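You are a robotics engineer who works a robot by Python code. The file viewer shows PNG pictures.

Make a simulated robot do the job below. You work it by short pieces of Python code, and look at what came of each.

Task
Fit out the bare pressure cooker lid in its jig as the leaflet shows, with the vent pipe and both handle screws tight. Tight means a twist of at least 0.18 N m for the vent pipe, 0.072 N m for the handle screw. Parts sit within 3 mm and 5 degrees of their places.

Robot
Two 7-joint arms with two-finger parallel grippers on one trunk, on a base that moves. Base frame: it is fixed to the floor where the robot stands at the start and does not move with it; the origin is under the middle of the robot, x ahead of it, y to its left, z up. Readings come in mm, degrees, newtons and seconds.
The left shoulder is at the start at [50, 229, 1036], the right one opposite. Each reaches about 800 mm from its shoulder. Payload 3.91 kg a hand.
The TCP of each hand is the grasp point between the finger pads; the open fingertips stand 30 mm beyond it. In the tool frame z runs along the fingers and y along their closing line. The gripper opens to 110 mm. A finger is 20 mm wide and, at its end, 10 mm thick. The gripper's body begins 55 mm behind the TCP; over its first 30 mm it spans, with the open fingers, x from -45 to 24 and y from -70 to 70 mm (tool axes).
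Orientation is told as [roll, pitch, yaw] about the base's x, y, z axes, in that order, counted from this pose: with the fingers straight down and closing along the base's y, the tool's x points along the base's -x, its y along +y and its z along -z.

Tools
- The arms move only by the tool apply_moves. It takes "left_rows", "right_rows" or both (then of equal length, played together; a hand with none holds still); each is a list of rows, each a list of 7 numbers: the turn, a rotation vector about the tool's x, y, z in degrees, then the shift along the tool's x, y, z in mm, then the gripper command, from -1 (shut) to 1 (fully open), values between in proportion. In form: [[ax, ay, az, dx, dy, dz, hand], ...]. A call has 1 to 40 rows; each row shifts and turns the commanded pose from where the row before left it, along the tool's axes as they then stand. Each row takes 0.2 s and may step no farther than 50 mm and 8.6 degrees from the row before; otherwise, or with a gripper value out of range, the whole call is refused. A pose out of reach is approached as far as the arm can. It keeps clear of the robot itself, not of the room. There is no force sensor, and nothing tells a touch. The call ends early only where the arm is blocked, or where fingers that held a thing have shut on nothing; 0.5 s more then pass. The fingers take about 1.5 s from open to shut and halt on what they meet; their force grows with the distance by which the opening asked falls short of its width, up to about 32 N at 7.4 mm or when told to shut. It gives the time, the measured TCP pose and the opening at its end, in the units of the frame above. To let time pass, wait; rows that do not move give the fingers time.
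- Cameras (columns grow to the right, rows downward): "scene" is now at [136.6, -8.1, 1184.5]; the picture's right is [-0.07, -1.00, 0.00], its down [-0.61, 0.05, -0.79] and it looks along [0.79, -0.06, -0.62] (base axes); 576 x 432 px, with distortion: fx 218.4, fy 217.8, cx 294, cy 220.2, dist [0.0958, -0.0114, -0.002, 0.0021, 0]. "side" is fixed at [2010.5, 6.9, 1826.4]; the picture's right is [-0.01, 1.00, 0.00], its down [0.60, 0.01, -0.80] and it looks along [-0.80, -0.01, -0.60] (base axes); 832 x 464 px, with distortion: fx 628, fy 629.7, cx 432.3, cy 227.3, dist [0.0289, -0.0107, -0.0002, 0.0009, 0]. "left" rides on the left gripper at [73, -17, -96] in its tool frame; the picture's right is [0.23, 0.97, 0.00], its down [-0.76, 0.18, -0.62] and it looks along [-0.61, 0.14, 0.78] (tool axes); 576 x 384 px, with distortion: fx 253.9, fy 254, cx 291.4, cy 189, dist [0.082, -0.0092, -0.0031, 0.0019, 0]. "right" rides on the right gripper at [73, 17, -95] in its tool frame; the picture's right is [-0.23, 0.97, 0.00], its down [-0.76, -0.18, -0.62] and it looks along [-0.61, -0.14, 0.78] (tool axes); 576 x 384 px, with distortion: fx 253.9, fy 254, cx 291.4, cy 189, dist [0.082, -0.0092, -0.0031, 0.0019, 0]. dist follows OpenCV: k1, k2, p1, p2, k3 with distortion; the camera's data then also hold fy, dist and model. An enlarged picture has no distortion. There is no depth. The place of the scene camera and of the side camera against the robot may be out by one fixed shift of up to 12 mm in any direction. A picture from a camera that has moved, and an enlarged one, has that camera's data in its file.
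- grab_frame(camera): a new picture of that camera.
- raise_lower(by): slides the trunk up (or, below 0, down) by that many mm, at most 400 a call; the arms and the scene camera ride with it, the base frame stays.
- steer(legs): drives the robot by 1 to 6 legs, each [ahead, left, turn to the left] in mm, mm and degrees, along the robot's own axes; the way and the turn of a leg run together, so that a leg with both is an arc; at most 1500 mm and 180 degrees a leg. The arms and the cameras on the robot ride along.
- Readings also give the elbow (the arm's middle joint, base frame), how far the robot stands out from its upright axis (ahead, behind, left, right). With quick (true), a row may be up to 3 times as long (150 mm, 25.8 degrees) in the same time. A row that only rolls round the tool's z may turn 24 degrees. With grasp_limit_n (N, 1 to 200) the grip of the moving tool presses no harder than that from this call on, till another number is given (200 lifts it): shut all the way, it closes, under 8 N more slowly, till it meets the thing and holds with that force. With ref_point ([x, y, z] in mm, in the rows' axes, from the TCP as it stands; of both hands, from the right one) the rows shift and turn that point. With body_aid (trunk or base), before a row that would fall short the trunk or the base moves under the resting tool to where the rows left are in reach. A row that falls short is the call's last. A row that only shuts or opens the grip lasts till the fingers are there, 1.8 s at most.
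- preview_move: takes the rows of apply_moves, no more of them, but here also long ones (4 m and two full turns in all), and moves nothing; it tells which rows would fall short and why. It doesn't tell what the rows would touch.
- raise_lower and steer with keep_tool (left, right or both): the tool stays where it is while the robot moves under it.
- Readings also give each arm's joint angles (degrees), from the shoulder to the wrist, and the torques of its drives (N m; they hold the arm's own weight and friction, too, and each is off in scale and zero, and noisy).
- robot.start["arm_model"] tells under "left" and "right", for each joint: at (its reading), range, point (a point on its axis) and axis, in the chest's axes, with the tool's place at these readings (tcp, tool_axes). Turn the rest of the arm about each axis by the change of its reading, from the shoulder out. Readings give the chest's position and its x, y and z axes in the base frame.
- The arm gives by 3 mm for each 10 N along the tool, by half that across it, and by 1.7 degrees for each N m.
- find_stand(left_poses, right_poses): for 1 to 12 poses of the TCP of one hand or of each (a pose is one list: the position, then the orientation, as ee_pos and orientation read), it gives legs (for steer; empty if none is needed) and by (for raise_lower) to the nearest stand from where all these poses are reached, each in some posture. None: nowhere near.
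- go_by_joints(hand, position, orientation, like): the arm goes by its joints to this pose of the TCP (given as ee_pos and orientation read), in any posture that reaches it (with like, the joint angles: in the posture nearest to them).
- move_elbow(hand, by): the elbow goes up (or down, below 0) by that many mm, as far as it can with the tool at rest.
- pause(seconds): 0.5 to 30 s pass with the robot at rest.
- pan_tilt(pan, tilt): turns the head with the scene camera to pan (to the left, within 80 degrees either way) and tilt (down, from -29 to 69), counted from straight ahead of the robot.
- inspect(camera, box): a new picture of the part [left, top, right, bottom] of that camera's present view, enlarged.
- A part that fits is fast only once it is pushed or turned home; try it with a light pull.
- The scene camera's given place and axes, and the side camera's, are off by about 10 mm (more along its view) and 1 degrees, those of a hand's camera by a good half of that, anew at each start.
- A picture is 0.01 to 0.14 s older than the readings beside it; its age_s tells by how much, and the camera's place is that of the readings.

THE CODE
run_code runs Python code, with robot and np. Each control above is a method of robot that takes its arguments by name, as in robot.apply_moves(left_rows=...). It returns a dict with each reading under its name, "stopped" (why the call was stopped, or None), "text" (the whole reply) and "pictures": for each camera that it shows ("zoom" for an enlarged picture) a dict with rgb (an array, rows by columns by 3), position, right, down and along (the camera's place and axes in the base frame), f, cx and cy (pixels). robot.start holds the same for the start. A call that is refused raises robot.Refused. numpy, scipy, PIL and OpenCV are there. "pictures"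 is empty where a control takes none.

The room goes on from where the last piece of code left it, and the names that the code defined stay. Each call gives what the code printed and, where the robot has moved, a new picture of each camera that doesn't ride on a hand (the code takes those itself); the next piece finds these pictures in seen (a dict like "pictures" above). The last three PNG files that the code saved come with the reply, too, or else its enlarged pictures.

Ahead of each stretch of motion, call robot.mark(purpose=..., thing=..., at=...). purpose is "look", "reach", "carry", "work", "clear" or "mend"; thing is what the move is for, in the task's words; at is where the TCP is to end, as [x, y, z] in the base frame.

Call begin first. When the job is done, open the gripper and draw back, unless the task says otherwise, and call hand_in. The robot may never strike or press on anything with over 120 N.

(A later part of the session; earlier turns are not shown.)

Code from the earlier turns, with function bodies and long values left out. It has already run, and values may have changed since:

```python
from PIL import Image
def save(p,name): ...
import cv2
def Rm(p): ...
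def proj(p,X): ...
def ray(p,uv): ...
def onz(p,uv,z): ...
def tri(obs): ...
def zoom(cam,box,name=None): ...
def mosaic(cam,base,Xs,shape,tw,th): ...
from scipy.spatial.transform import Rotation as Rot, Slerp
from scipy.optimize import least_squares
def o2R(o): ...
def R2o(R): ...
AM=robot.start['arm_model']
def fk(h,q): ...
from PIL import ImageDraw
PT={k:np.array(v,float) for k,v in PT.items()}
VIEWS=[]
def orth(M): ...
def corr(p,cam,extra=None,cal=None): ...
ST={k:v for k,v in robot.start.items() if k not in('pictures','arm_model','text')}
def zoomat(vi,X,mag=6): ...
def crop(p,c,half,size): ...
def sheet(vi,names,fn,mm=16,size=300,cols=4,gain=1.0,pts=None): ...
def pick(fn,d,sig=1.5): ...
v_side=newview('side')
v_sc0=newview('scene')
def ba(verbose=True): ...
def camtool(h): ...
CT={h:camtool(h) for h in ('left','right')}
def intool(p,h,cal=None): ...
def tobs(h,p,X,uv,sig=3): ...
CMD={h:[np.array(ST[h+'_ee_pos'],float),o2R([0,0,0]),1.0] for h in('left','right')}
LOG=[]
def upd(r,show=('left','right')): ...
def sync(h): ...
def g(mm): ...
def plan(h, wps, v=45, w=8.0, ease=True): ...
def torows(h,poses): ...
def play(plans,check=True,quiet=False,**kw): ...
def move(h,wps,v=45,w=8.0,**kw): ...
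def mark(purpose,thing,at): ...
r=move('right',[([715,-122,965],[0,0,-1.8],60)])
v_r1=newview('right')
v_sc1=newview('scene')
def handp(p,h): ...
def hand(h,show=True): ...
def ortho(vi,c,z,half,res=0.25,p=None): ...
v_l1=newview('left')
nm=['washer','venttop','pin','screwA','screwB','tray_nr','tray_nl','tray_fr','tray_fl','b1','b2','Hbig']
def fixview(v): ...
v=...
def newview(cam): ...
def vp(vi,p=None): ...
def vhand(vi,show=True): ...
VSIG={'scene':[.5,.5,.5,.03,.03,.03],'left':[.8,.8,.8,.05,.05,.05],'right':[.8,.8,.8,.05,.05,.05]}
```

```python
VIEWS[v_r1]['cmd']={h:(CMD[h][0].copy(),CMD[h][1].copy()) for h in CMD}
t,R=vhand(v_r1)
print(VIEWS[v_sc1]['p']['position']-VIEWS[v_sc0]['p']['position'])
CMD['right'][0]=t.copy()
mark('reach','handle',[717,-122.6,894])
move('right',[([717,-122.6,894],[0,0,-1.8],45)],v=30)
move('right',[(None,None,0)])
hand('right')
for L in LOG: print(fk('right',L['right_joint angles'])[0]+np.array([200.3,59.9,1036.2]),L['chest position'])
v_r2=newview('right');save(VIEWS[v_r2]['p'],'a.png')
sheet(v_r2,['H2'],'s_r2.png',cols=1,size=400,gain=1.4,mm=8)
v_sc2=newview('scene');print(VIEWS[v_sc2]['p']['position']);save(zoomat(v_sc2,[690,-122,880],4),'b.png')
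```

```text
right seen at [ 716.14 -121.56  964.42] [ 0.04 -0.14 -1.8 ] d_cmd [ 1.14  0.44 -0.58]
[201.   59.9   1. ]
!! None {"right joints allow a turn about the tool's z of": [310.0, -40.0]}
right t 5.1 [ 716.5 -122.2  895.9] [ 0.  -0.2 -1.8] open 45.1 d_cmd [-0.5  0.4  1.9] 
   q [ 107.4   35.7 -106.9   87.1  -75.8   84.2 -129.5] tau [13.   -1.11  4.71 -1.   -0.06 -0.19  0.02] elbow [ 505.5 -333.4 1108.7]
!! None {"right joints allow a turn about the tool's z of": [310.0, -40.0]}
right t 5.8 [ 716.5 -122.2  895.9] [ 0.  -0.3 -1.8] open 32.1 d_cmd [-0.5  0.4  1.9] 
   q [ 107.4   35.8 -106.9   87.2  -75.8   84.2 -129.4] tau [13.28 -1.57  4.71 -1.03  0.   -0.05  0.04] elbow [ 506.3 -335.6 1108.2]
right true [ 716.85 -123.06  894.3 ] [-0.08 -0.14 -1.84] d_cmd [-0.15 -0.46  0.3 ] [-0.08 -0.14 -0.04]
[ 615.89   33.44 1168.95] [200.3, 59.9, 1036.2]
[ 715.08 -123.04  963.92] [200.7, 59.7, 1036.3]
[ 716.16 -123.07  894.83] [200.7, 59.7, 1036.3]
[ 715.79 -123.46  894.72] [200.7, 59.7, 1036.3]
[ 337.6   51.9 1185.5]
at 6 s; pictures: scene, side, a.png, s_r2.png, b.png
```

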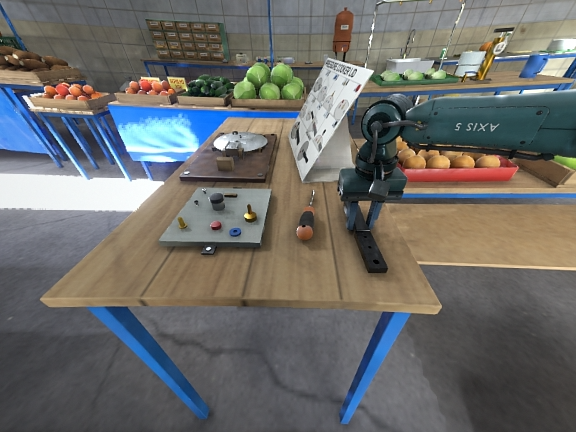

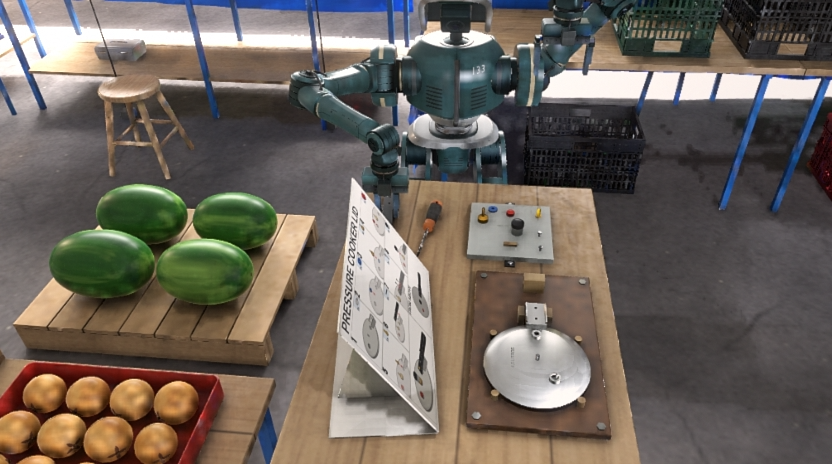

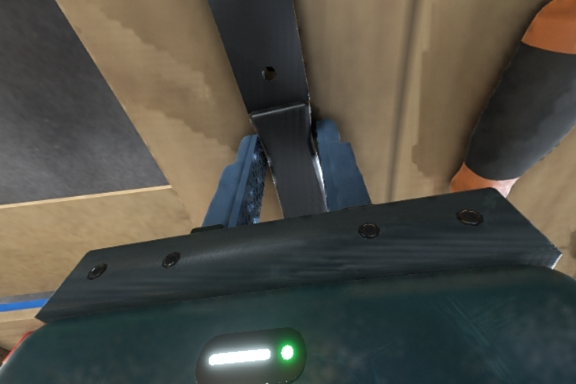

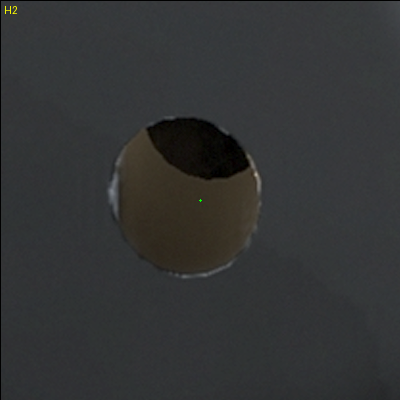

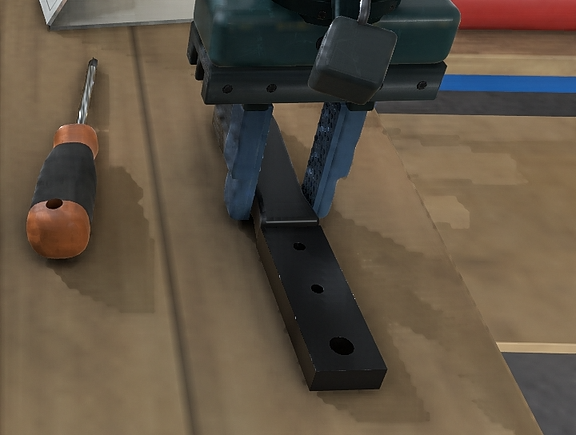

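```python
def upd(r,show=('left','right')):
    for k,v in r.items():
        if k in ST: ST[k]=v
    LOG.append({k:v for k,v in r.items() if k!='pictures'})
    ex=[k for k in r if k not in ST and k not in('pictures','text')]
    if r.get('stopped') or [k for k in ex if 'joints allow' not in k]: print('!!',r.get('stopped'),{k:r[k] for k in ex})
    for h in show:
        print(h,'t',ST['clock'],np.array(ST[h+'_ee_pos']),np.array(ST[h+'_orientation']),'open',ST[h+'_opening'],'d_cmd',np.array(ST[h+'_ee_pos'])-CMD[h][0],'fk-cmd',fkw(h)[0]-CMD[h][0],'\n   q',np.array(ST[h+'_joint angles']),'tau',np.array(ST[h+'_joint torques']),'elbow',np.array(ST[h+'_elbow']))
    return r
CH=[np.array([200.5,59.8,1036.2]),np.eye(3)]
def fkw(h,q=None):
    p,R,P=fk(h,ST[h+'_joint angles'] if q is None else q);return CH[0]+CH[1]@p,CH[1]@R
mark('carry','handle',[580,-340,1040])
move('right',[([715,-123,930],None,None,36),([580,-340,1040],[0,0,-88],None)])
def leg(p0,h0,p1,h1):
    th=np.radians(h1-h0);c,s=np.cos(np.radians(h0)),np.sin(np.radians(h0))
    d=np.array([[c,s],[-s,c]])@(np.array(p1,float)-np.array(p0,float))
    V=np.eye(2) if abs(th)<1e-6 else np.array([[np.sin(th),-(1-np.cos(th))],[1-np.cos(th),np.sin(th)]])/th
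    return [float(x) for x in np.linalg.solve(V,d)]+[float(h1-h0)]
legs=[[-10,400,0],leg((190,460),0,(760,880),-95.5)];print(legs)
mark('carry','handle',[325,540,1040])
r=upd(robot.steer(legs=legs),());print(r['text'])
zoom('side',[600,0,832,464],'a.png')
```

```text
right t 9.1 [ 581.1 -340.1 1040.7] [ -0.1  -0.1 -88. ] open 32.1 d_cmd [ 1.1 -0.1  0.7] fk-cmd [-1.17 -1.2   1.15] 
   q [ 138.6   72.6 -111.7  101.   -71.2  111.9  -62.6] tau [ 7.63 -7.98  4.56 -1.27  0.   -0.14 -0.01] elbow [ 329.5 -461.2 1111.3]
[[-10, 400, 0], [81.46562249466932, 792.9760236747067, -95.5]]
!! None {'cut short': 'leg 2'}
clock: 20.0
left_ee_pos: [977.4, 524.6, 1192.2]
left_orientation: [0.0, 0.0, -95.5]
left_opening: 110.0
left_joint angles: [-10.6, 139.9, 47.9, 93.0, -36.1, 107.8, -140.9]
left_joint torques: [5.5, 5.47, 2.45, -5.16, 0.05, -0.02, 0.01]
left_elbow: [1163.6, 729.7, 1276.4]
right_ee_pos: [325.5, 542.9, 1039.9]
right_orientation: [-0.1, -0.2, 176.5]
right_opening: 32.1
right_joint angles: [138.5, 72.6, -111.7, 101.0, -71.2, 111.8, -62.7]
right_joint torques: [8.09, -7.68, 4.71, -1.21, -0.03, -0.12, 0.06]
right_elbow: [231.9, 802.1, 1116.3]
trunk travel left (down, up): [-256.0, 247.0]
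robot x, y, heading: [759.1, 878.1, -95.2]
stands out: [436.0, 295.0, 492.0, 583.0]
chest position: [761.3, 880.8, 1035.5]
chest axes: [[-0.096, -0.9954, 0.0002], [0.9954, -0.096, -0.0003], [0.0003, 0.0001, 1.0]]
head pan, tilt: [-4.3, 38.0]
cut short: leg 2
at 20 s; pictures: scene, side, a.png
```

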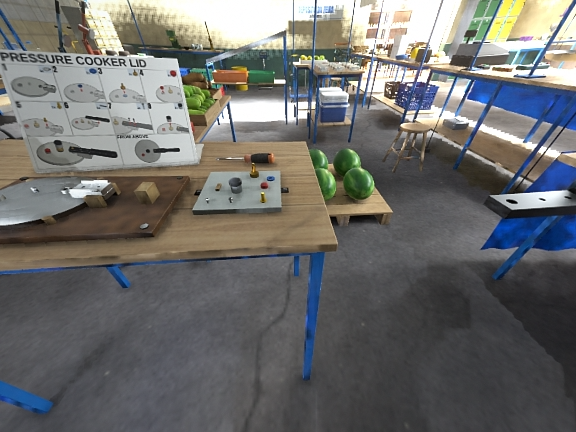

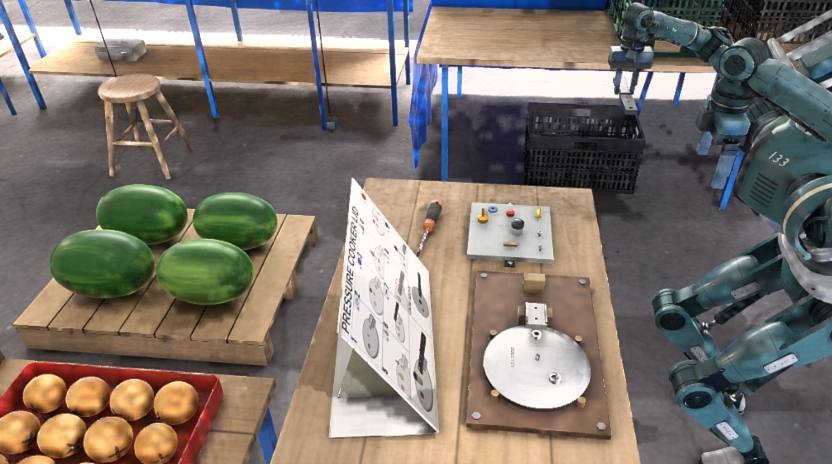

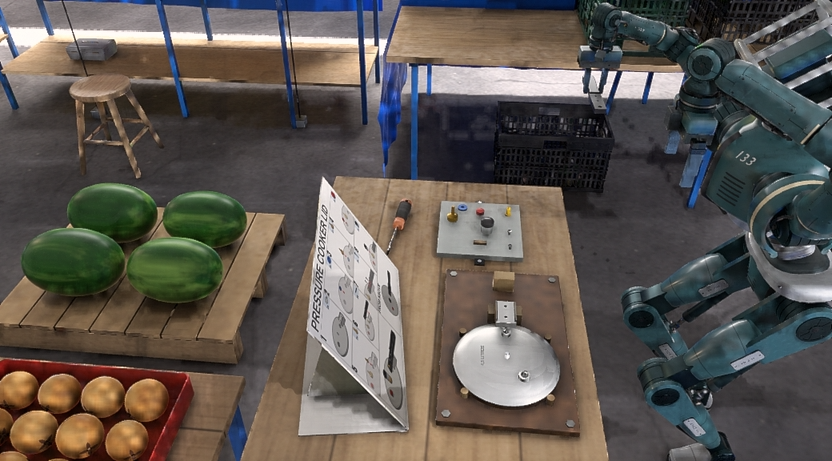

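```python
ang=np.arctan2(*(PT['b3']+PT['b4']-PT['b1']-PT['b2'])[[1,0]]);print(np.degrees(ang))
U=np.array([np.cos(ang),np.sin(ang),0]);V=np.array([-np.sin(ang),np.cos(ang),0]);Z=np.array([0,0,1.])
UVZ=np.array([U,V,Z])
def uvz(X): return np.array(X)@UVZ.T
def W(u,v,z): return u*U+v*V+z*Z
def onplane(p,uv,X0,n):
    v=ray(p,uv);o=np.array(p['position']);return (o+v*(((np.array(X0)-o)@n)/(v@n))[:,None]).squeeze()
sp=vp(v_side);ch=np.array(ST['chest position']);print('chest',uvz(ch))
for nm_,px,off in[('kneeL front',(669,378),120),('kneeR front',(653,300),-120),('chest front',(741,165),0),('hip front',(777,245),0),('footL',(715,457),120)]:
    print(nm_,uvz(onplane(sp,px,ch+off*U,U))-uvz(ch)*[1,1,0])
v_sc3=newview('scene');p=vp(v_sc3)
print('corner',uvz(onz(p,[(338,243),(10,262),(306,141)],860)),'leg',uvz(onz(p,[(307,379),(47,408)],0)))
for n in PT: print(n,uvz(PT[n]))
nm=['washer','venttop','pin','screwA','screwB','tray_nr','tray_nl','tray_fr','tray_fl','stud','bossP','h1','h2','b1','b2','b3','sdhole','bossR']
sheet(v_sc3,nm,'s_sc3.png',cols=6,size=240,gain=1.2)
zoom('scene',[0,45,205,175],'a.png')
```

```text
-5.564728401669549
chest [ 672.3   950.47 1035.5 ]
kneeL front [ 120.   -219.95  400.79]
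kneeR front [-120.   -235.26  468.62]
chest front [   0.   -168.39 1025.19]
hip front [ -0.   -17.64 796.66]
footL [120.    -8.91  51.93]
corner [[ 545.59  477.57  860.  ]
 [1130.28  480.7   860.  ]
 [ 543.77 -133.19  860.  ]] leg [[ 576.35  453.36    0.  ]
 [1606.49  442.24    0.  ]]
washer [689.52 213.57 876.21]
venttop [737.93 189.89 910.97]
red [674.96 255.96 902.5 ]
pin [706.64 327.84 896.03]
weight [749.69 272.68 923.5 ]
screwA [786.69 327.83 884.09]
screwB [841.53 327.63 884.06]
tray_nr [661.75 158.07 871.97]
tray_nl [661.77 357.6  872.  ]
tray_fr [871.12 158.15 871.98]
tray_fl [871.15 357.87 872.01]
bossR [1241.14  337.72  906.11]
stud [1195.97  307.75  909.49]
bossP [1137.94  307.68  906.  ]
h1 [1102.18  307.98  909.95]
h2 [1072.36  307.89  909.99]
b1 [946.1  200.01 876.99]
b2 [946.4  415.64 877.01]
b3 [1315.96  200.08  877.02]
b4 [1316.2   415.57  876.97]
Hbig [619.17 -59.5  872.27]
H1 [655.08 -57.2  872.23]
H2 [685.07 -55.14 872.29]
sdhole [694.35  70.86 889.76]
at 20 s; pictures: s_sc3.png, a.png
```

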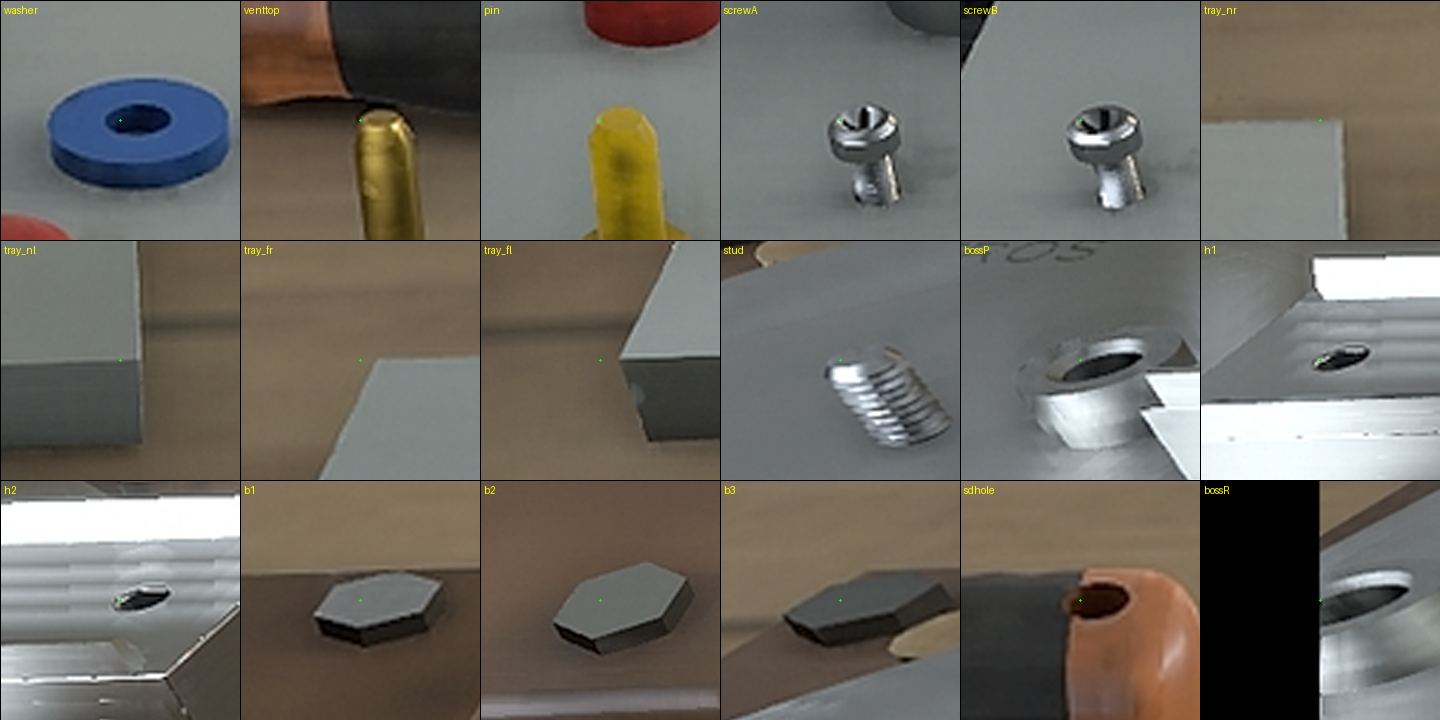

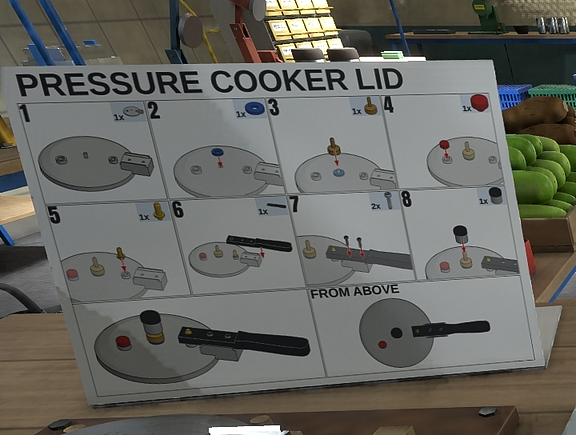

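```python
pick('s_sc3.png',{'washer':(138.5,120),'venttop':(378,119),'pin':(621,119),'screwA':(864,121),'screwB':(1104,120),'tray_nr':(1342,120),'tray_nl':(140,360),'tray_fr':(379,359),'tray_fl':(620,359),'stud':(860,360,3),'bossP':(1098,360,3),'h1':(1340.5,357.5),'h2':(141,598),'b1':(378.5,599),'b2':(620,601),'b3':(860,599,2)})
mark('reach','washer',PT['washer']+[0,0,27])
tgt=W(835,702,0)
r=upd(robot.steer(legs=[leg(ch[:2],-95.51,tgt[:2],-95.51)]),());print(r['text'])
mark('look','lid and parts tray',ST['left_ee_pos'])
r=upd(robot.pan_tilt(pan=28,tilt=42),());print(r['text'])
print(uvz(ST['chest position']))
v_sc4=newview('scene')
nm=['washer','venttop','pin','screwA','screwB','tray_nr','tray_nl','tray_fr','tray_fl','stud','bossP','h1','h2','b1','b2','b3','b4','bossR']
sheet(v_sc4,nm,'s_sc4.png',cols=6,size=240,gain=1.0)
```

```text
clock: 22.1
left_ee_pos: [1111.5, 263.5, 1194.0]
left_orientation: [0.0, 0.0, -95.9]
left_opening: 110.0
left_joint angles: [-10.6, 139.9, 47.9, 93.0, -36.1, 107.8, -140.9]
left_joint torques: [5.68, 6.06, 2.39, -4.95, -0.03, -0.05, 0.02]
left_elbow: [1301.2, 468.5, 1273.5]
right_ee_pos: [458.9, 285.3, 1040.4]
right_orientation: [0.0, -0.2, 176.1]
right_opening: 32.1
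right_joint angles: [138.5, 72.6, -111.7, 101.0, -71.2, 111.8, -62.7]
right_joint torques: [8.34, -7.25, 4.79, -0.99, -0.02, -0.23, 0.03]
right_elbow: [368.6, 544.3, 1113.5]
trunk travel left (down, up): [-256.0, 247.0]
robot x, y, heading: [898.9, 620.6, -95.9]
stands out: [435.0, 295.0, 492.0, 583.0]
chest position: [897.1, 620.3, 1036.2]
chest axes: [[-0.1019, -0.9948, 0.0004], [0.9948, -0.1019, 0.0003], [-0.0003, 0.0004, 1.0]]
head pan, tilt: [-4.3, 38.0]
clock: 23.5
left_ee_pos: [1112.8, 261.1, 1193.9]
left_orientation: [0.0, -0.1, -95.8]
left_opening: 110.0
left_joint angles: [-10.6, 139.9, 47.9, 93.0, -36.1, 107.8, -140.9]
left_joint torques: [5.43, 5.62, 2.51, -5.41, 0.05, 0.02, 0.01]
left_elbow: [1303.3, 469.3, 1274.8]
right_ee_pos: [459.7, 283.7, 1040.6]
right_orientation: [-0.1, -0.2, 176.1]
right_opening: 32.1
right_joint angles: [138.5, 72.6, -111.7, 101.0, -71.2, 111.8, -62.7]
right_joint torques: [7.97, -7.63, 4.77, -1.19, 0.01, -0.12, 0.03]
right_elbow: [369.1, 542.0, 1113.4]
trunk travel left (down, up): [-256.0, 247.0]
robot x, y, heading: [895.4, 621.8, -95.8]
stands out: [436.0, 295.0, 492.0, 583.0]
chest position: [897.7, 621.0, 1036.3]
chest axes: [[-0.1018, -0.9948, -0.0001], [0.9948, -0.1018, 0.0001], [-0.0001, -0.0001, 1.0]]
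head pan, tilt: [28.0, 42.0]
[ 833.25  705.12 1036.3 ]
at 24 s; pictures: scene, side, s_sc4.png
```

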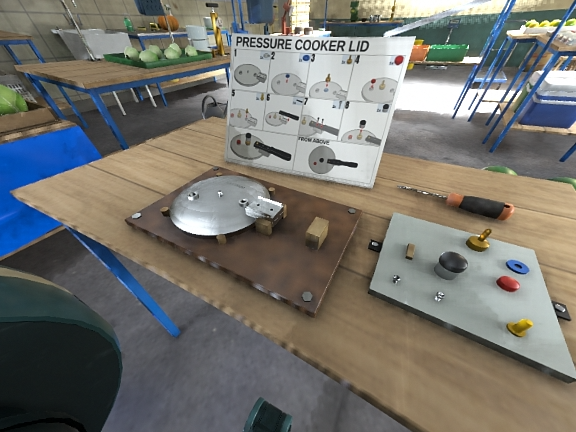

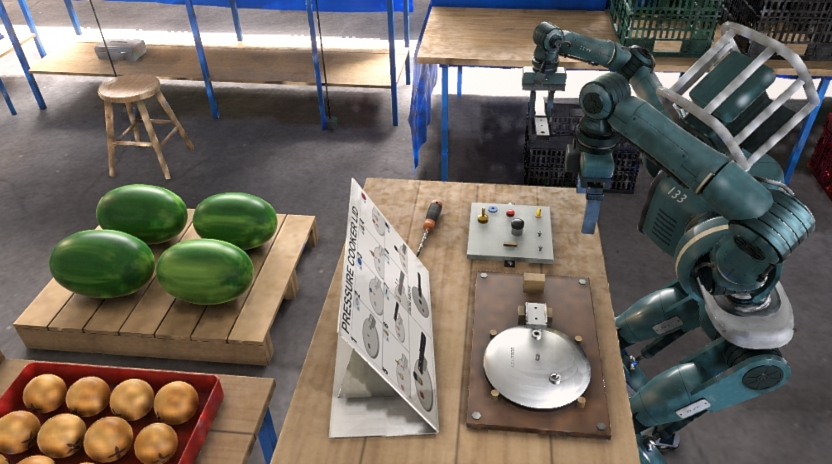

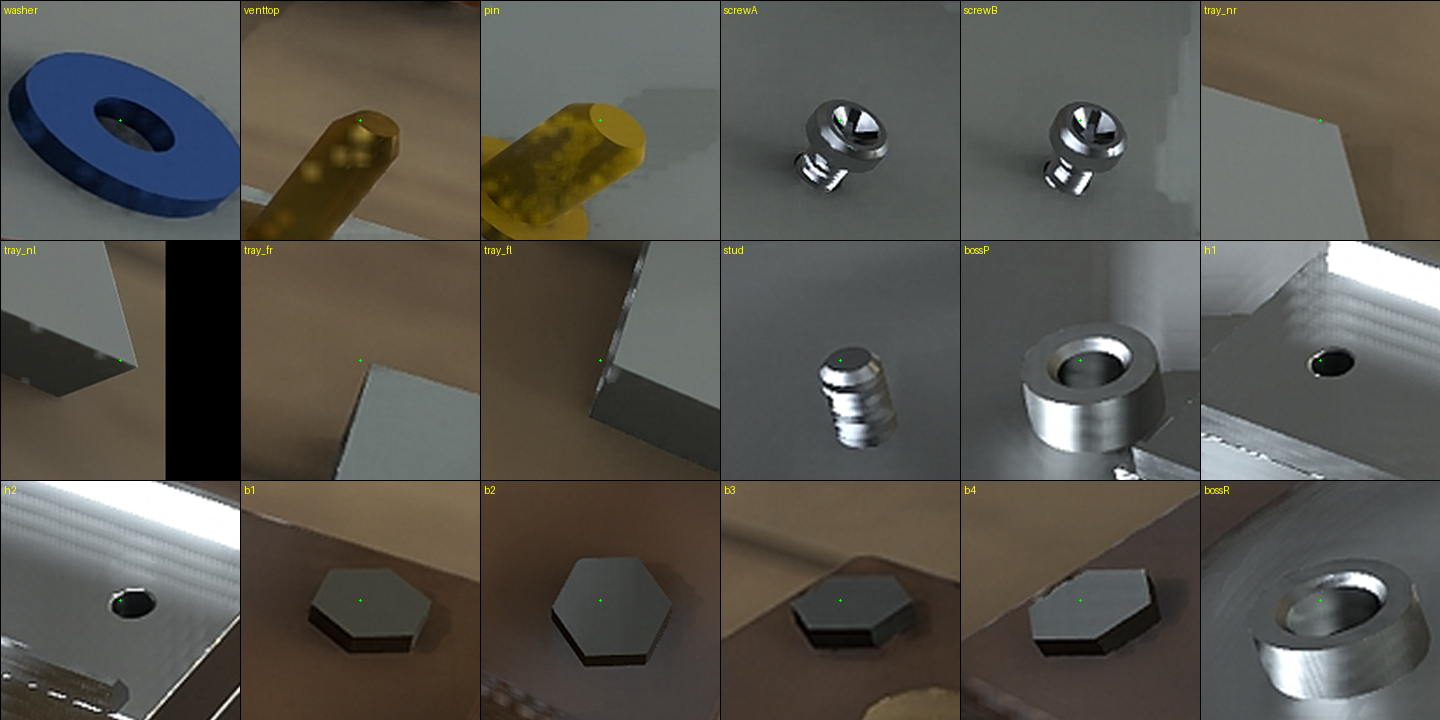

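```python
pick('s_sc4.png',{'washer':(134.5,124.5),'venttop':(373,123),'pin':(616,125),'screwA':(854,123),'screwB':(1092,124),'tray_nr':(1337,125),'tray_nl':(137,367),'tray_fr':(371,364),'stud':(850,360),'bossP':(1090,361.5),'h1':(1331,362),'h2':(132.5,603),'b1':(370.5,602),'b2':(611.5,606),'b3':(852,603),'b4':(1090,604),'bossR':(1333,604)})
pick('s_sc4.png',{'tray_fl':(612,366,3)})
VSIG['scene']=[1,1,1,.05,.05,.05]
for h in('left','right'):
    CMD[h][0]=(np.array(LOG[-1][h+'_ee_pos'])+np.array(LOG[-2][h+'_ee_pos']))/2;CMD[h][1]=hand(h,False)[1]
CH=[np.array([897.4,620.6,1036.2]),Rot.from_euler('z',-95.845,degrees=True).as_matrix()]
ba()
v_l2=newview('left')
sheet(v_l2,['tray_fr','b1','b3','stud','bossP','h1','h2','bossR','tray_fl','screwB','b2','b4'],'s_l2.png',cols=6,size=240,gain=1.0)
ims=[zoom('scene',b)['rgb'] for b in([340,48,372,72],[384,48,416,72],[245,80,277,104],[332,92,364,116],[296,104,352,146],[226,128,296,180])]
Image.fromarray(np.vstack([np.hstack([i[:430,:576] for i in ims[:3]]),np.hstack([i[:430,:576] for i in ims[3:]])])).save('a.png')
ims=[zoom('scene',b)['rgb'] for b in([430,215,526,287],[470,265,566,337],[215,175,311,247],[380,235,476,307])]
Image.fromarray(np.vstack([np.hstack([i[:430,:576] for i in ims[:2]]),np.hstack([i[:430,:576] for i in ims[2:]])])).save('b.png')
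```

```text
0 side n 22 rms 0.12 max 0.26 pin e [0. 0. 0. 0. 0. 0.]
1 scene n 22 rms 0.18 max 0.51 stud e [ 0.48 -0.19  0.04 -0.01  0.01 -0.  ]
2 left n 9 rms 0.18 max 0.27 venttop e [ 0.65 -0.43  0.81  0.01  0.03 -0.  ]
3 right n 6 rms 0.10 max 0.16 sdhole e [-0.11 -0.12 -0.12  0.   -0.   -0.01]
4 right n 2 rms 0.11 max 0.15 sdhole e [ 0.35  0.4  -0.19 -0.    0.01  0.  ]
5 scene n 22 rms 0.11 max 0.26 stud e [ 0.47  0.14 -0.16  0.    0.01  0.01]
6 left n 8 rms 0.12 max 0.19 screwB e [ 0.14 -0.1  -0.72  0.   -0.02 -0.  ]
9 scene n 16 rms 0.20 max 0.40 screwA e [-1.24 -0.18  0.19 -0.01  0.01 -0.  ]
10 scene n 18 rms 0.14 max 0.23 screwA e [ 0.15  0.17 -0.    0.02 -0.03 -0.  ]
side [-1.9   7.87 10.03 -0.95 -0.05  0.46] +- [2.02 1.5  2.03 0.05 0.07 0.06]
scene [ 2.59 -7.55 17.87 -0.58 -0.17 -0.28] +- [0.86 0.88 0.77 0.03 0.07 0.05]
left [-1.27 -4.24  5.98 -0.03  0.56 -0.05] +- [0.26 0.24 0.34 0.07 0.08 0.07]
right [ 0.85  6.52 -4.27 -0.19  0.01 -0.37] +- [0.46 0.48 0.39 0.16 0.14 0.09]
H1 [ 646.41 -119.93  872.52] +- [0.57 0.56 0.87]
H2 [ 676.44 -120.77  872.57] +- [0.57 0.55 0.87]
Hbig [ 610.47 -118.76  872.55] +- [0.56 0.56 0.87]
b1 [960.62 107.91 877.34] +- [0.68 0.61 0.87]
b2 [981.45 322.42 877.33] +- [0.76 0.69 0.87]
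b3 [1328.27   72.38  877.36] +- [1.1  0.96 0.87]
b4 [1349.21  286.74  877.29] +- [1.15 1.02 0.88]
bossP [1161.67  196.55  906.38] +- [0.91 0.8  0.85]
bossR [1266.91  216.46  906.41] +- [1.04 0.91 0.86]
h1 [1126.01  200.24  910.35] +- [0.86 0.76 0.84]
h2 [1096.26  203.04  910.38] +- [0.83 0.74 0.84]
pin [734.53 258.1  896.43] +- [0.56 0.53 0.83]
screwA [814.09 250.38 884.43] +- [0.6  0.55 0.85]
screwB [868.64 244.91 884.4 ] +- [0.64 0.58 0.85]
sdhole [697.77   3.69 890.05] +- [0.59 0.52 0.85]
stud [1219.39  190.96  909.96] +- [0.98 0.86 0.86]
tray_fl [901.08 272.15 872.38] +- [0.67 0.61 0.86]
tray_fr [882.02  73.53 872.33] +- [0.62 0.55 0.85]
tray_nl [692.8  292.05 872.37] +- [0.56 0.54 0.85]
tray_nr [673.56  93.61 872.32] +- [0.5  0.48 0.85]
venttop [752.63 117.9  911.3 ] +- [0.53 0.49 0.83]
washer [706.7  146.14 876.53] +- [0.51 0.49 0.85]
at 24 s; pictures: s_l2.png, a.png, b.png
```

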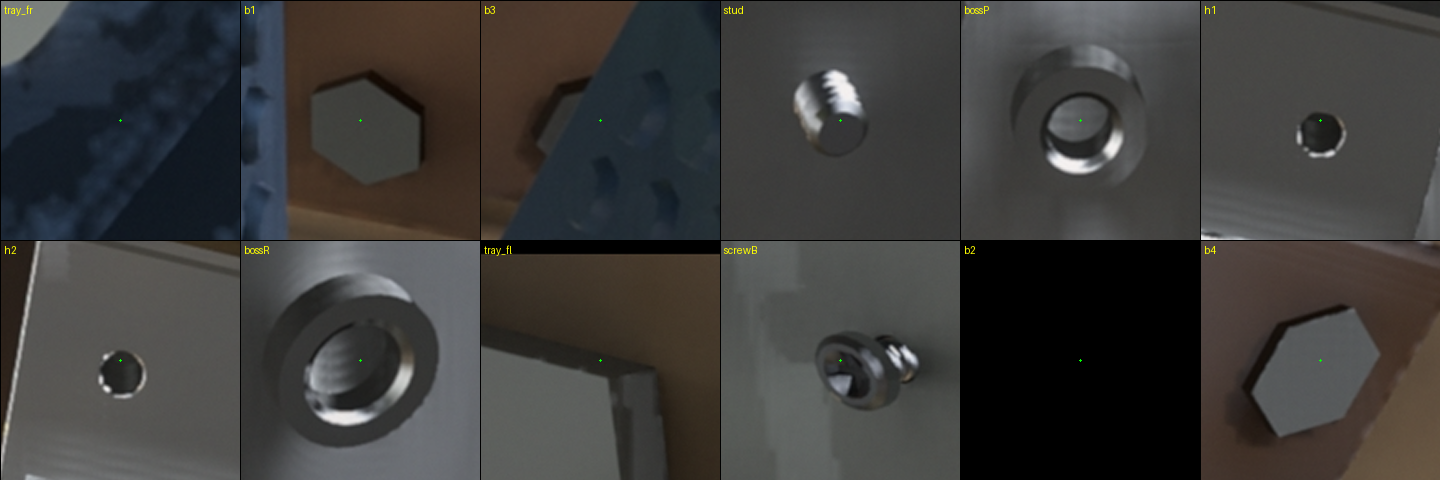

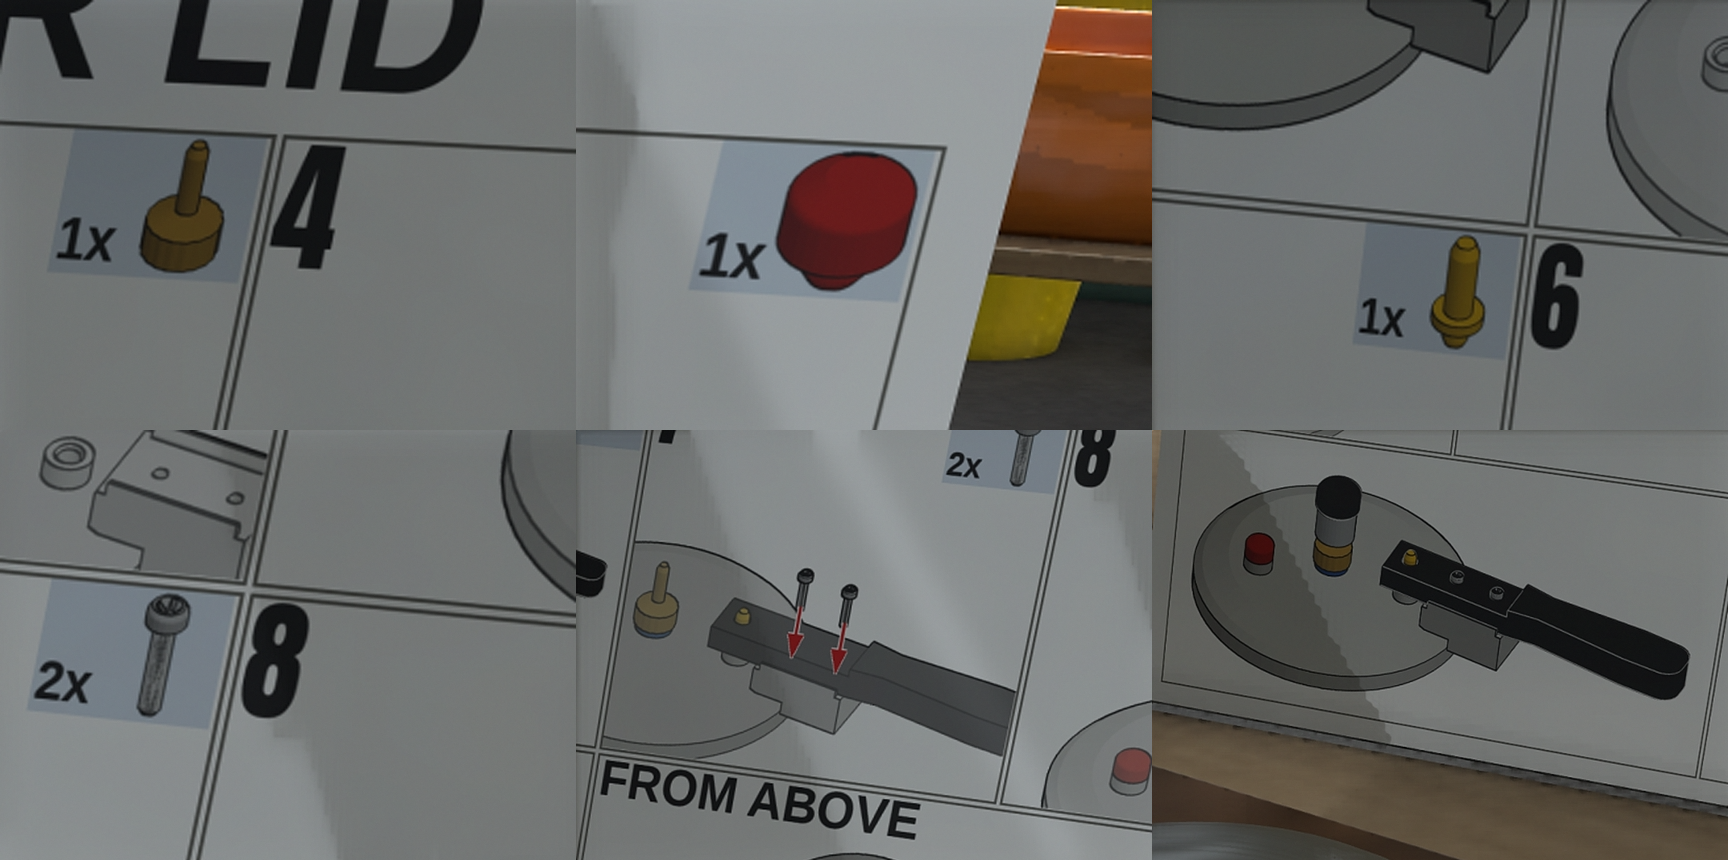

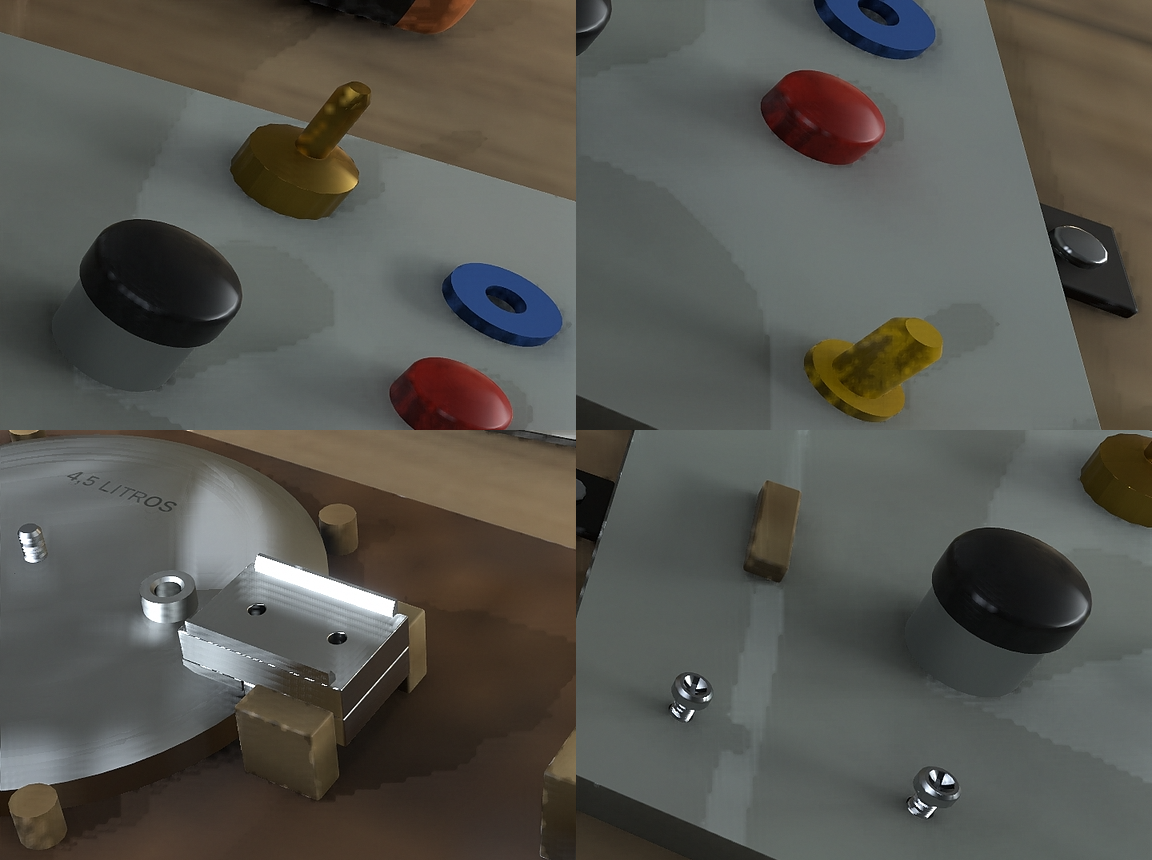

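```python
pick('s_l2.png',{'b1':(365.5,131.5),'stud':(840.5,133),'bossP':(1082,133),'h1':(1321,134),'h2':(122,374),'bossR':(359,372),'tray_fl':(608,378),'screwB':(847,374),'b4':(1316,373)})
ba(False);t,R=vhand(v_l2);print(fkw('left')[0]-t,R2o(fkw('left')[1]))
CMD['left'][0]=t.copy()
ang=np.arctan2(*(PT['b3']+PT['b4']-PT['b1']-PT['b2'])[[1,0]]);print(np.degrees(ang))
U=np.array([np.cos(ang),np.sin(ang),0]);V=np.array([-np.sin(ang),np.cos(ang),0]);UVZ=np.array([U,V,Z])
Y0=np.degrees(ang)-90
def Ry(psi): return o2R([0,0,Y0+psi])
def at(n,z): return np.r_[(PT[n] if isinstance(n,str) else np.array(n))[:2],z]
def path(h,pts,psi0,psi1,opening=None,v=45,w=8.3,end=0.9,tilt=None):
    # smooth path through pts with the yaw turning on the way
    P=np.array([CMD[h][0]]+[np.array(p,float) for p in pts])
    d=np.r_[0,np.cumsum(np.linalg.norm(np.diff(P,axis=0),axis=1))];L=d[-1]
    ss=np.linspace(0,L,2001);spd=np.minimum(v,np.minimum(np.sqrt(36+2*9*ss),np.sqrt(25+2*7*(L-ss))))
    tt=np.r_[0,np.cumsum(np.diff(ss)/spd[1:])]
    n=int(np.ceil(max(tt[-1],abs(psi1-psi0)/w/end)));out=[]
    E=Rot.from_matrix(CMD[h][1]@Ry(psi0).T).as_rotvec();E1=np.zeros(3) if tilt is None else np.radians(tilt)
    assert np.degrees(np.linalg.norm(E))<6
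    for i in range(1,n+1):
        s=np.interp(i/n*tt[-1],tt,ss);f=min(1,i/n/end)
        out.append((np.array([np.interp(s,d,P[:,k]) for k in range(3)]),Rot.from_rotvec(E*(1-f)+E1*f).as_matrix()@Ry(psi0+(psi1-psi0)*f),CMD[h][2] if opening is None else g(opening)))
    return out
mark('reach','washer',at('washer',903.5))
play({'left':path('left',[at('washer',965)+10*U,at('washer',925)],0,90,38)})
v=newview('left');save(VIEWS[v]['p'],'a.png');v_l3=v
print({n:proj(vp(v),PT[n]).round(0).tolist() for n in PT if n in('washer','venttop','pin','screwA','screwB','tray_nr','tray_nl','tray_fr')})
sheet(v,['washer','tray_nr','pin','tray_nl','screwA','venttop'],'s.png',cols=3,size=400,gain=1.3)
```

```text
left seen at [1111.44  262.41 1192.94] [ -0.05   0.16 -95.87] d_cmd [-0.71  0.11 -1.01]
[-0.1   0.72  0.65] [ -0.04  -0.05 -95.87]
-5.57568941978652
Traceback (most recent call last):
  File "code19", line 24, in <module>
    play({'left':path('left',[at('washer',965)+10*U,at('washer',925)],0,90,38)})
    ~~~~^^^^^^^^^^^^^^^^^^^^^^^^^^^^^^^^^^^^^^^^^^^^^^^^^^^^^^^^^^^^^^^^^^^^^^^^
  File "code11", line 40, in play
    if 'every row is in reach' not in t: raise RuntimeError(t)
                                         ^^^^^^^^^^^^^^^^^^^^^
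RuntimeError: left hand would fall short: row 6, 7, 8, 9, 10, 11, 12, 13 (row 6: joint 2 at its end (1 is at the shoulder); short by 35.0 mm and 5.0 degrees; another posture of the arm reaches the last pose; with body_aid the robot looks for a place from which the rows are in reach)
at 24 s; pictures: scene, side
```

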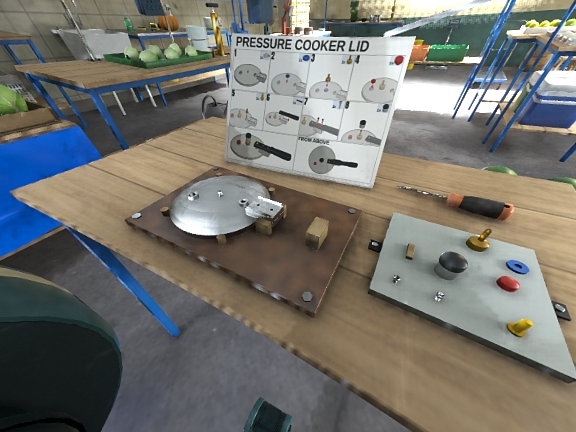

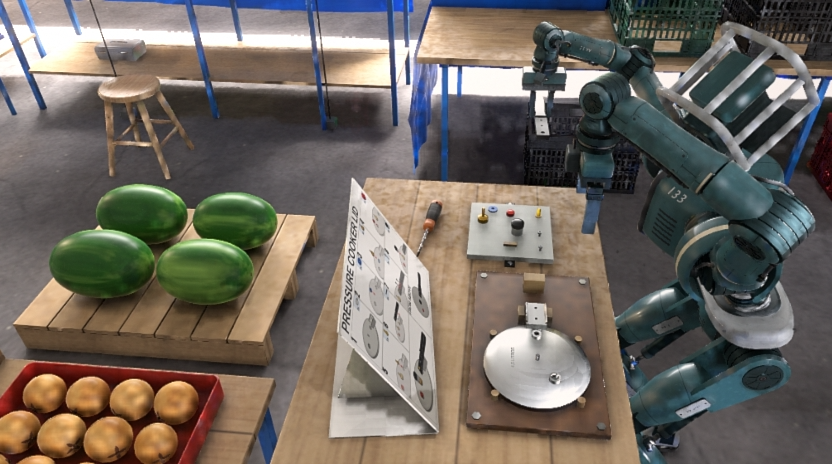

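```python
def ik(h,p,R,q0,w=0.002):
    rg=np.array(AM[h]['range'])
    def f(q):
        a,b=fkw(h,q);return np.r_[a-p,100*Rot.from_matrix(b@R.T).as_rotvec(),w*(q-q0)]
    s=least_squares(f,np.clip(q0,rg[:,0]+.1,rg[:,1]-.1),bounds=(rg[:,0],rg[:,1]));return s.x,np.linalg.norm(s.fun[:6])
q0=np.array(ST['left_joint angles'])
rng=np.random.default_rng(0);rg=np.array(AM['left']['range'])
for i in range(14):
    q,e=ik('left',at('washer',903.5),Ry(90),rng.uniform(rg[:,0],rg[:,1]))
    if e<0.5: print(q,round(e,2),uvz(CH[0]+CH[1]@fk('left',q)[2][3]))
print(robot.find_stand(left_poses=[list(at('washer',903.5))+[0,0,Y0+90]])['text'])
print(robot.find_stand(right_poses=[list(PT['h2']-40*U+34*Z)+[0,0,Y0-90+360]])['text'])
```

```text
[ 114.32  -23.   -126.68   44.81  -40.44   78.14  -35.14] 0.0 [ 924.42  395.2  1140.32]
[  88.35  -19.12  -71.24   44.82 -105.04  102.34  -27.69] 0.0 [ 940.8   367.55 1034.47]
[ 103.87  -18.42 -103.39   44.81  -68.14   87.19  -28.59] 0.0 [ 943.8   373.65 1100.79]
legs: [[0.0, 0.0, -30.0]]
by: 0.0
legs: [[75.0, 75.0, 0.0]]
by: 0.0
at 24 s; pictures: scene, side
```

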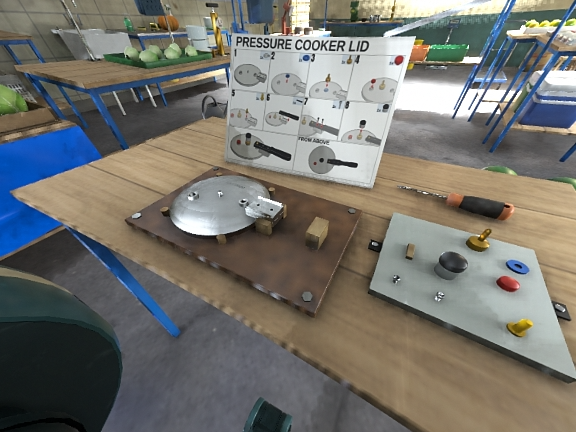

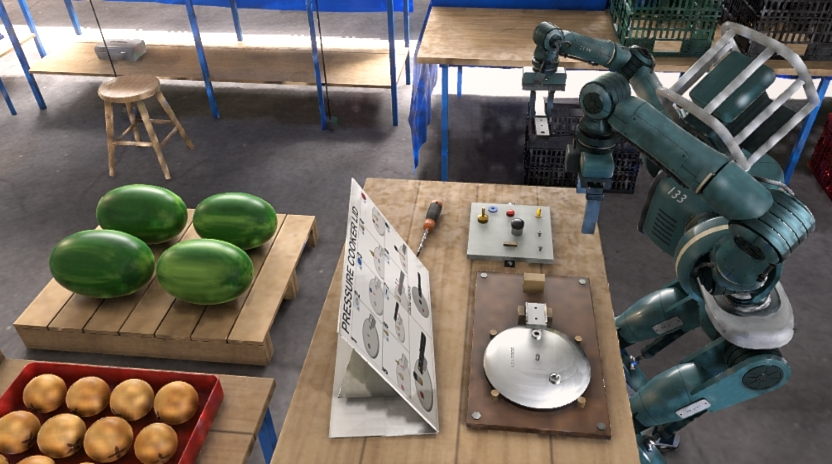

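```python
def prev(h,poses):
    return robot.preview_move(**{h+'_rows':torows(h,[(np.array(p,float),R,CMD[h][2]) for p,R in poses])})['text']
print(prev('right',[(PT['h2']-40*U+80*Z,Ry(-90)),(PT['h2']-40*U+34*Z,Ry(-90))]))
print(ik('right',PT['h2']-40*U+34*Z,Ry(-90),np.array([104,-18,-103,45,-68,87,-28.])))
for tg,psi in[(W(720,225,1030),90),(W(800,260,1060),70),(W(900,300,1100),45)]:
    q1,e=ik('left',tg,Ry(psi),np.array([110,-10,-95,50,-68,95,-28.]));print(q1,e)
    for s in np.linspace(0,1,9):
        p,R=fkw('left',q0+(q1-q0)*s);print('   ',uvz(p),uvz(R[:,2]))
```

```text
right hand would fall short: row 1 (row 1: the arm would meet the robot's body; short by 15.0 mm and 0.0 degrees; another posture of the arm reaches the last pose; with body_aid the robot looks for a place from which the rows are in reach)
(array([105.86, -23.  , -90.01,  55.  , -74.48,  93.08, -11.82]), np.float64(0.32779367785468755))
[114.61 -13.67 -93.18  45.41 -66.49 100.27 -29.17] 4.631552571435189e-05
    [1080.52  369.86 1193.59] [-0. -0. -1.]
    [1216.77  373.37 1195.97] [-0.31 -0.17 -0.94]
    [1305.29  364.57 1131.4 ] [-0.58 -0.27 -0.77]
    [1309.88  314.3  1042.84] [-0.79 -0.24 -0.57]
    [1226.38  238.56  983.43] [-0.9  -0.07 -0.44]
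    [1083.78  181.06  973.69] [-0.88  0.17 -0.45]
    [928.78 170.46 993.56] [-0.7   0.35 -0.62]
    [ 802.17  195.92 1013.63] [-0.39  0.31 -0.87]
    [ 720.  225. 1030.] [-0. -0. -1.]
[117.24   4.99 -88.24  71.37 -65.17 102.09 -40.24] 6.445761102964387e-05
    [1080.52  369.86 1193.59] [-0. -0. -1.]
    [1199.34  381.04 1195.42] [-0.25 -0.15 -0.96]
    [1275.75  381.08 1146.34] [-0.49 -0.23 -0.84]
    [1286.13  346.62 1079.14] [-0.69 -0.21 -0.69]
    [1227.39  287.87 1033.23] [-0.81 -0.08 -0.59]
    [1117.78  237.44 1025.3 ] [-0.8   0.11 -0.59]
    [ 989.53  221.37 1041.53] [-0.65  0.25 -0.71]
    [ 876.21  237.52 1056.28] [-0.37  0.23 -0.9 ]
    [ 800.  260. 1060.] [ 0.  0. -1.]
[118.3   22.74 -80.03  88.65 -62.81 110.08 -61.57] 0.00011734253984536965
    [1080.52  369.86 1193.59] [-0. -0. -1.]
    [1185.75  389.71 1197.18] [-0.19 -0.12 -0.97]
    [1254.65  400.75 1160.21] [-0.39 -0.2  -0.9 ]
    [1272.27  383.39 1107.36] [-0.58 -0.19 -0.8 ]
    [1236.94  342.48 1068.48] [-0.69 -0.09 -0.71]
    [1160.29  300.5  1058.79] [-0.71  0.05 -0.71]
    [1063.4   279.13 1071.92] [-0.58  0.16 -0.79]
    [ 970.13  283.4  1089.68] [-0.34  0.16 -0.93]
    [ 900.  300. 1100.] [ 0.  0. -1.]
at 24 s; pictures: scene, side
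```

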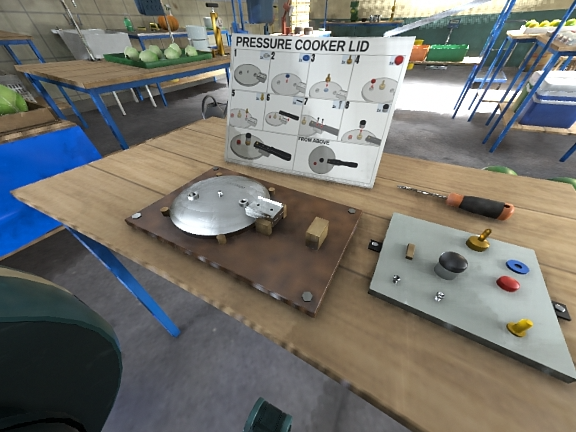

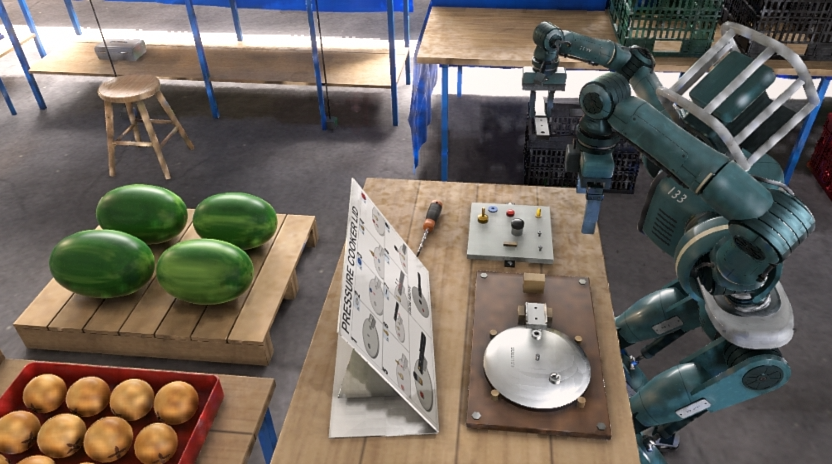

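```python
mark('reach','washer',at('washer',903.5))
tg=W(800,260,1060)
r=robot.go_by_joints(hand='left',position=[float(x) for x in tg],orientation=[0,0,float(Y0+70)],like=[119,4,-92,71,-62,101,-41])
CMD['left'][0]=tg;CMD['left'][1]=Ry(70);upd(r);print(ST['chest position'])
play({'left':path('left',[at('washer',960)+8*U,at('washer',925)],70,90,38)})
v=newview('left');save(VIEWS[v]['p'],'a.png');v_l3=v
print({n:proj(vp(v),PT[n]).round(0).tolist() for n in PT if n in('washer','venttop','pin','screwA','screwB','tray_nr','tray_nl','tray_fr')})
sheet(v,['washer','tray_nr','pin','tray_nl','screwA','venttop'],'s.png',cols=3,size=400,gain=1.3)
```

```text
Traceback (most recent call last):
  File "code22", line 4, in <module>
    r=robot.go_by_joints(hand='left',position=[float(x) for x in tg],orientation=[0,0,float(Y0+70)],like=[119,4,-92,71,-62,101,-41])
Refused: it found no way there; nothing moved
at 24 s; pictures: scene, side
```

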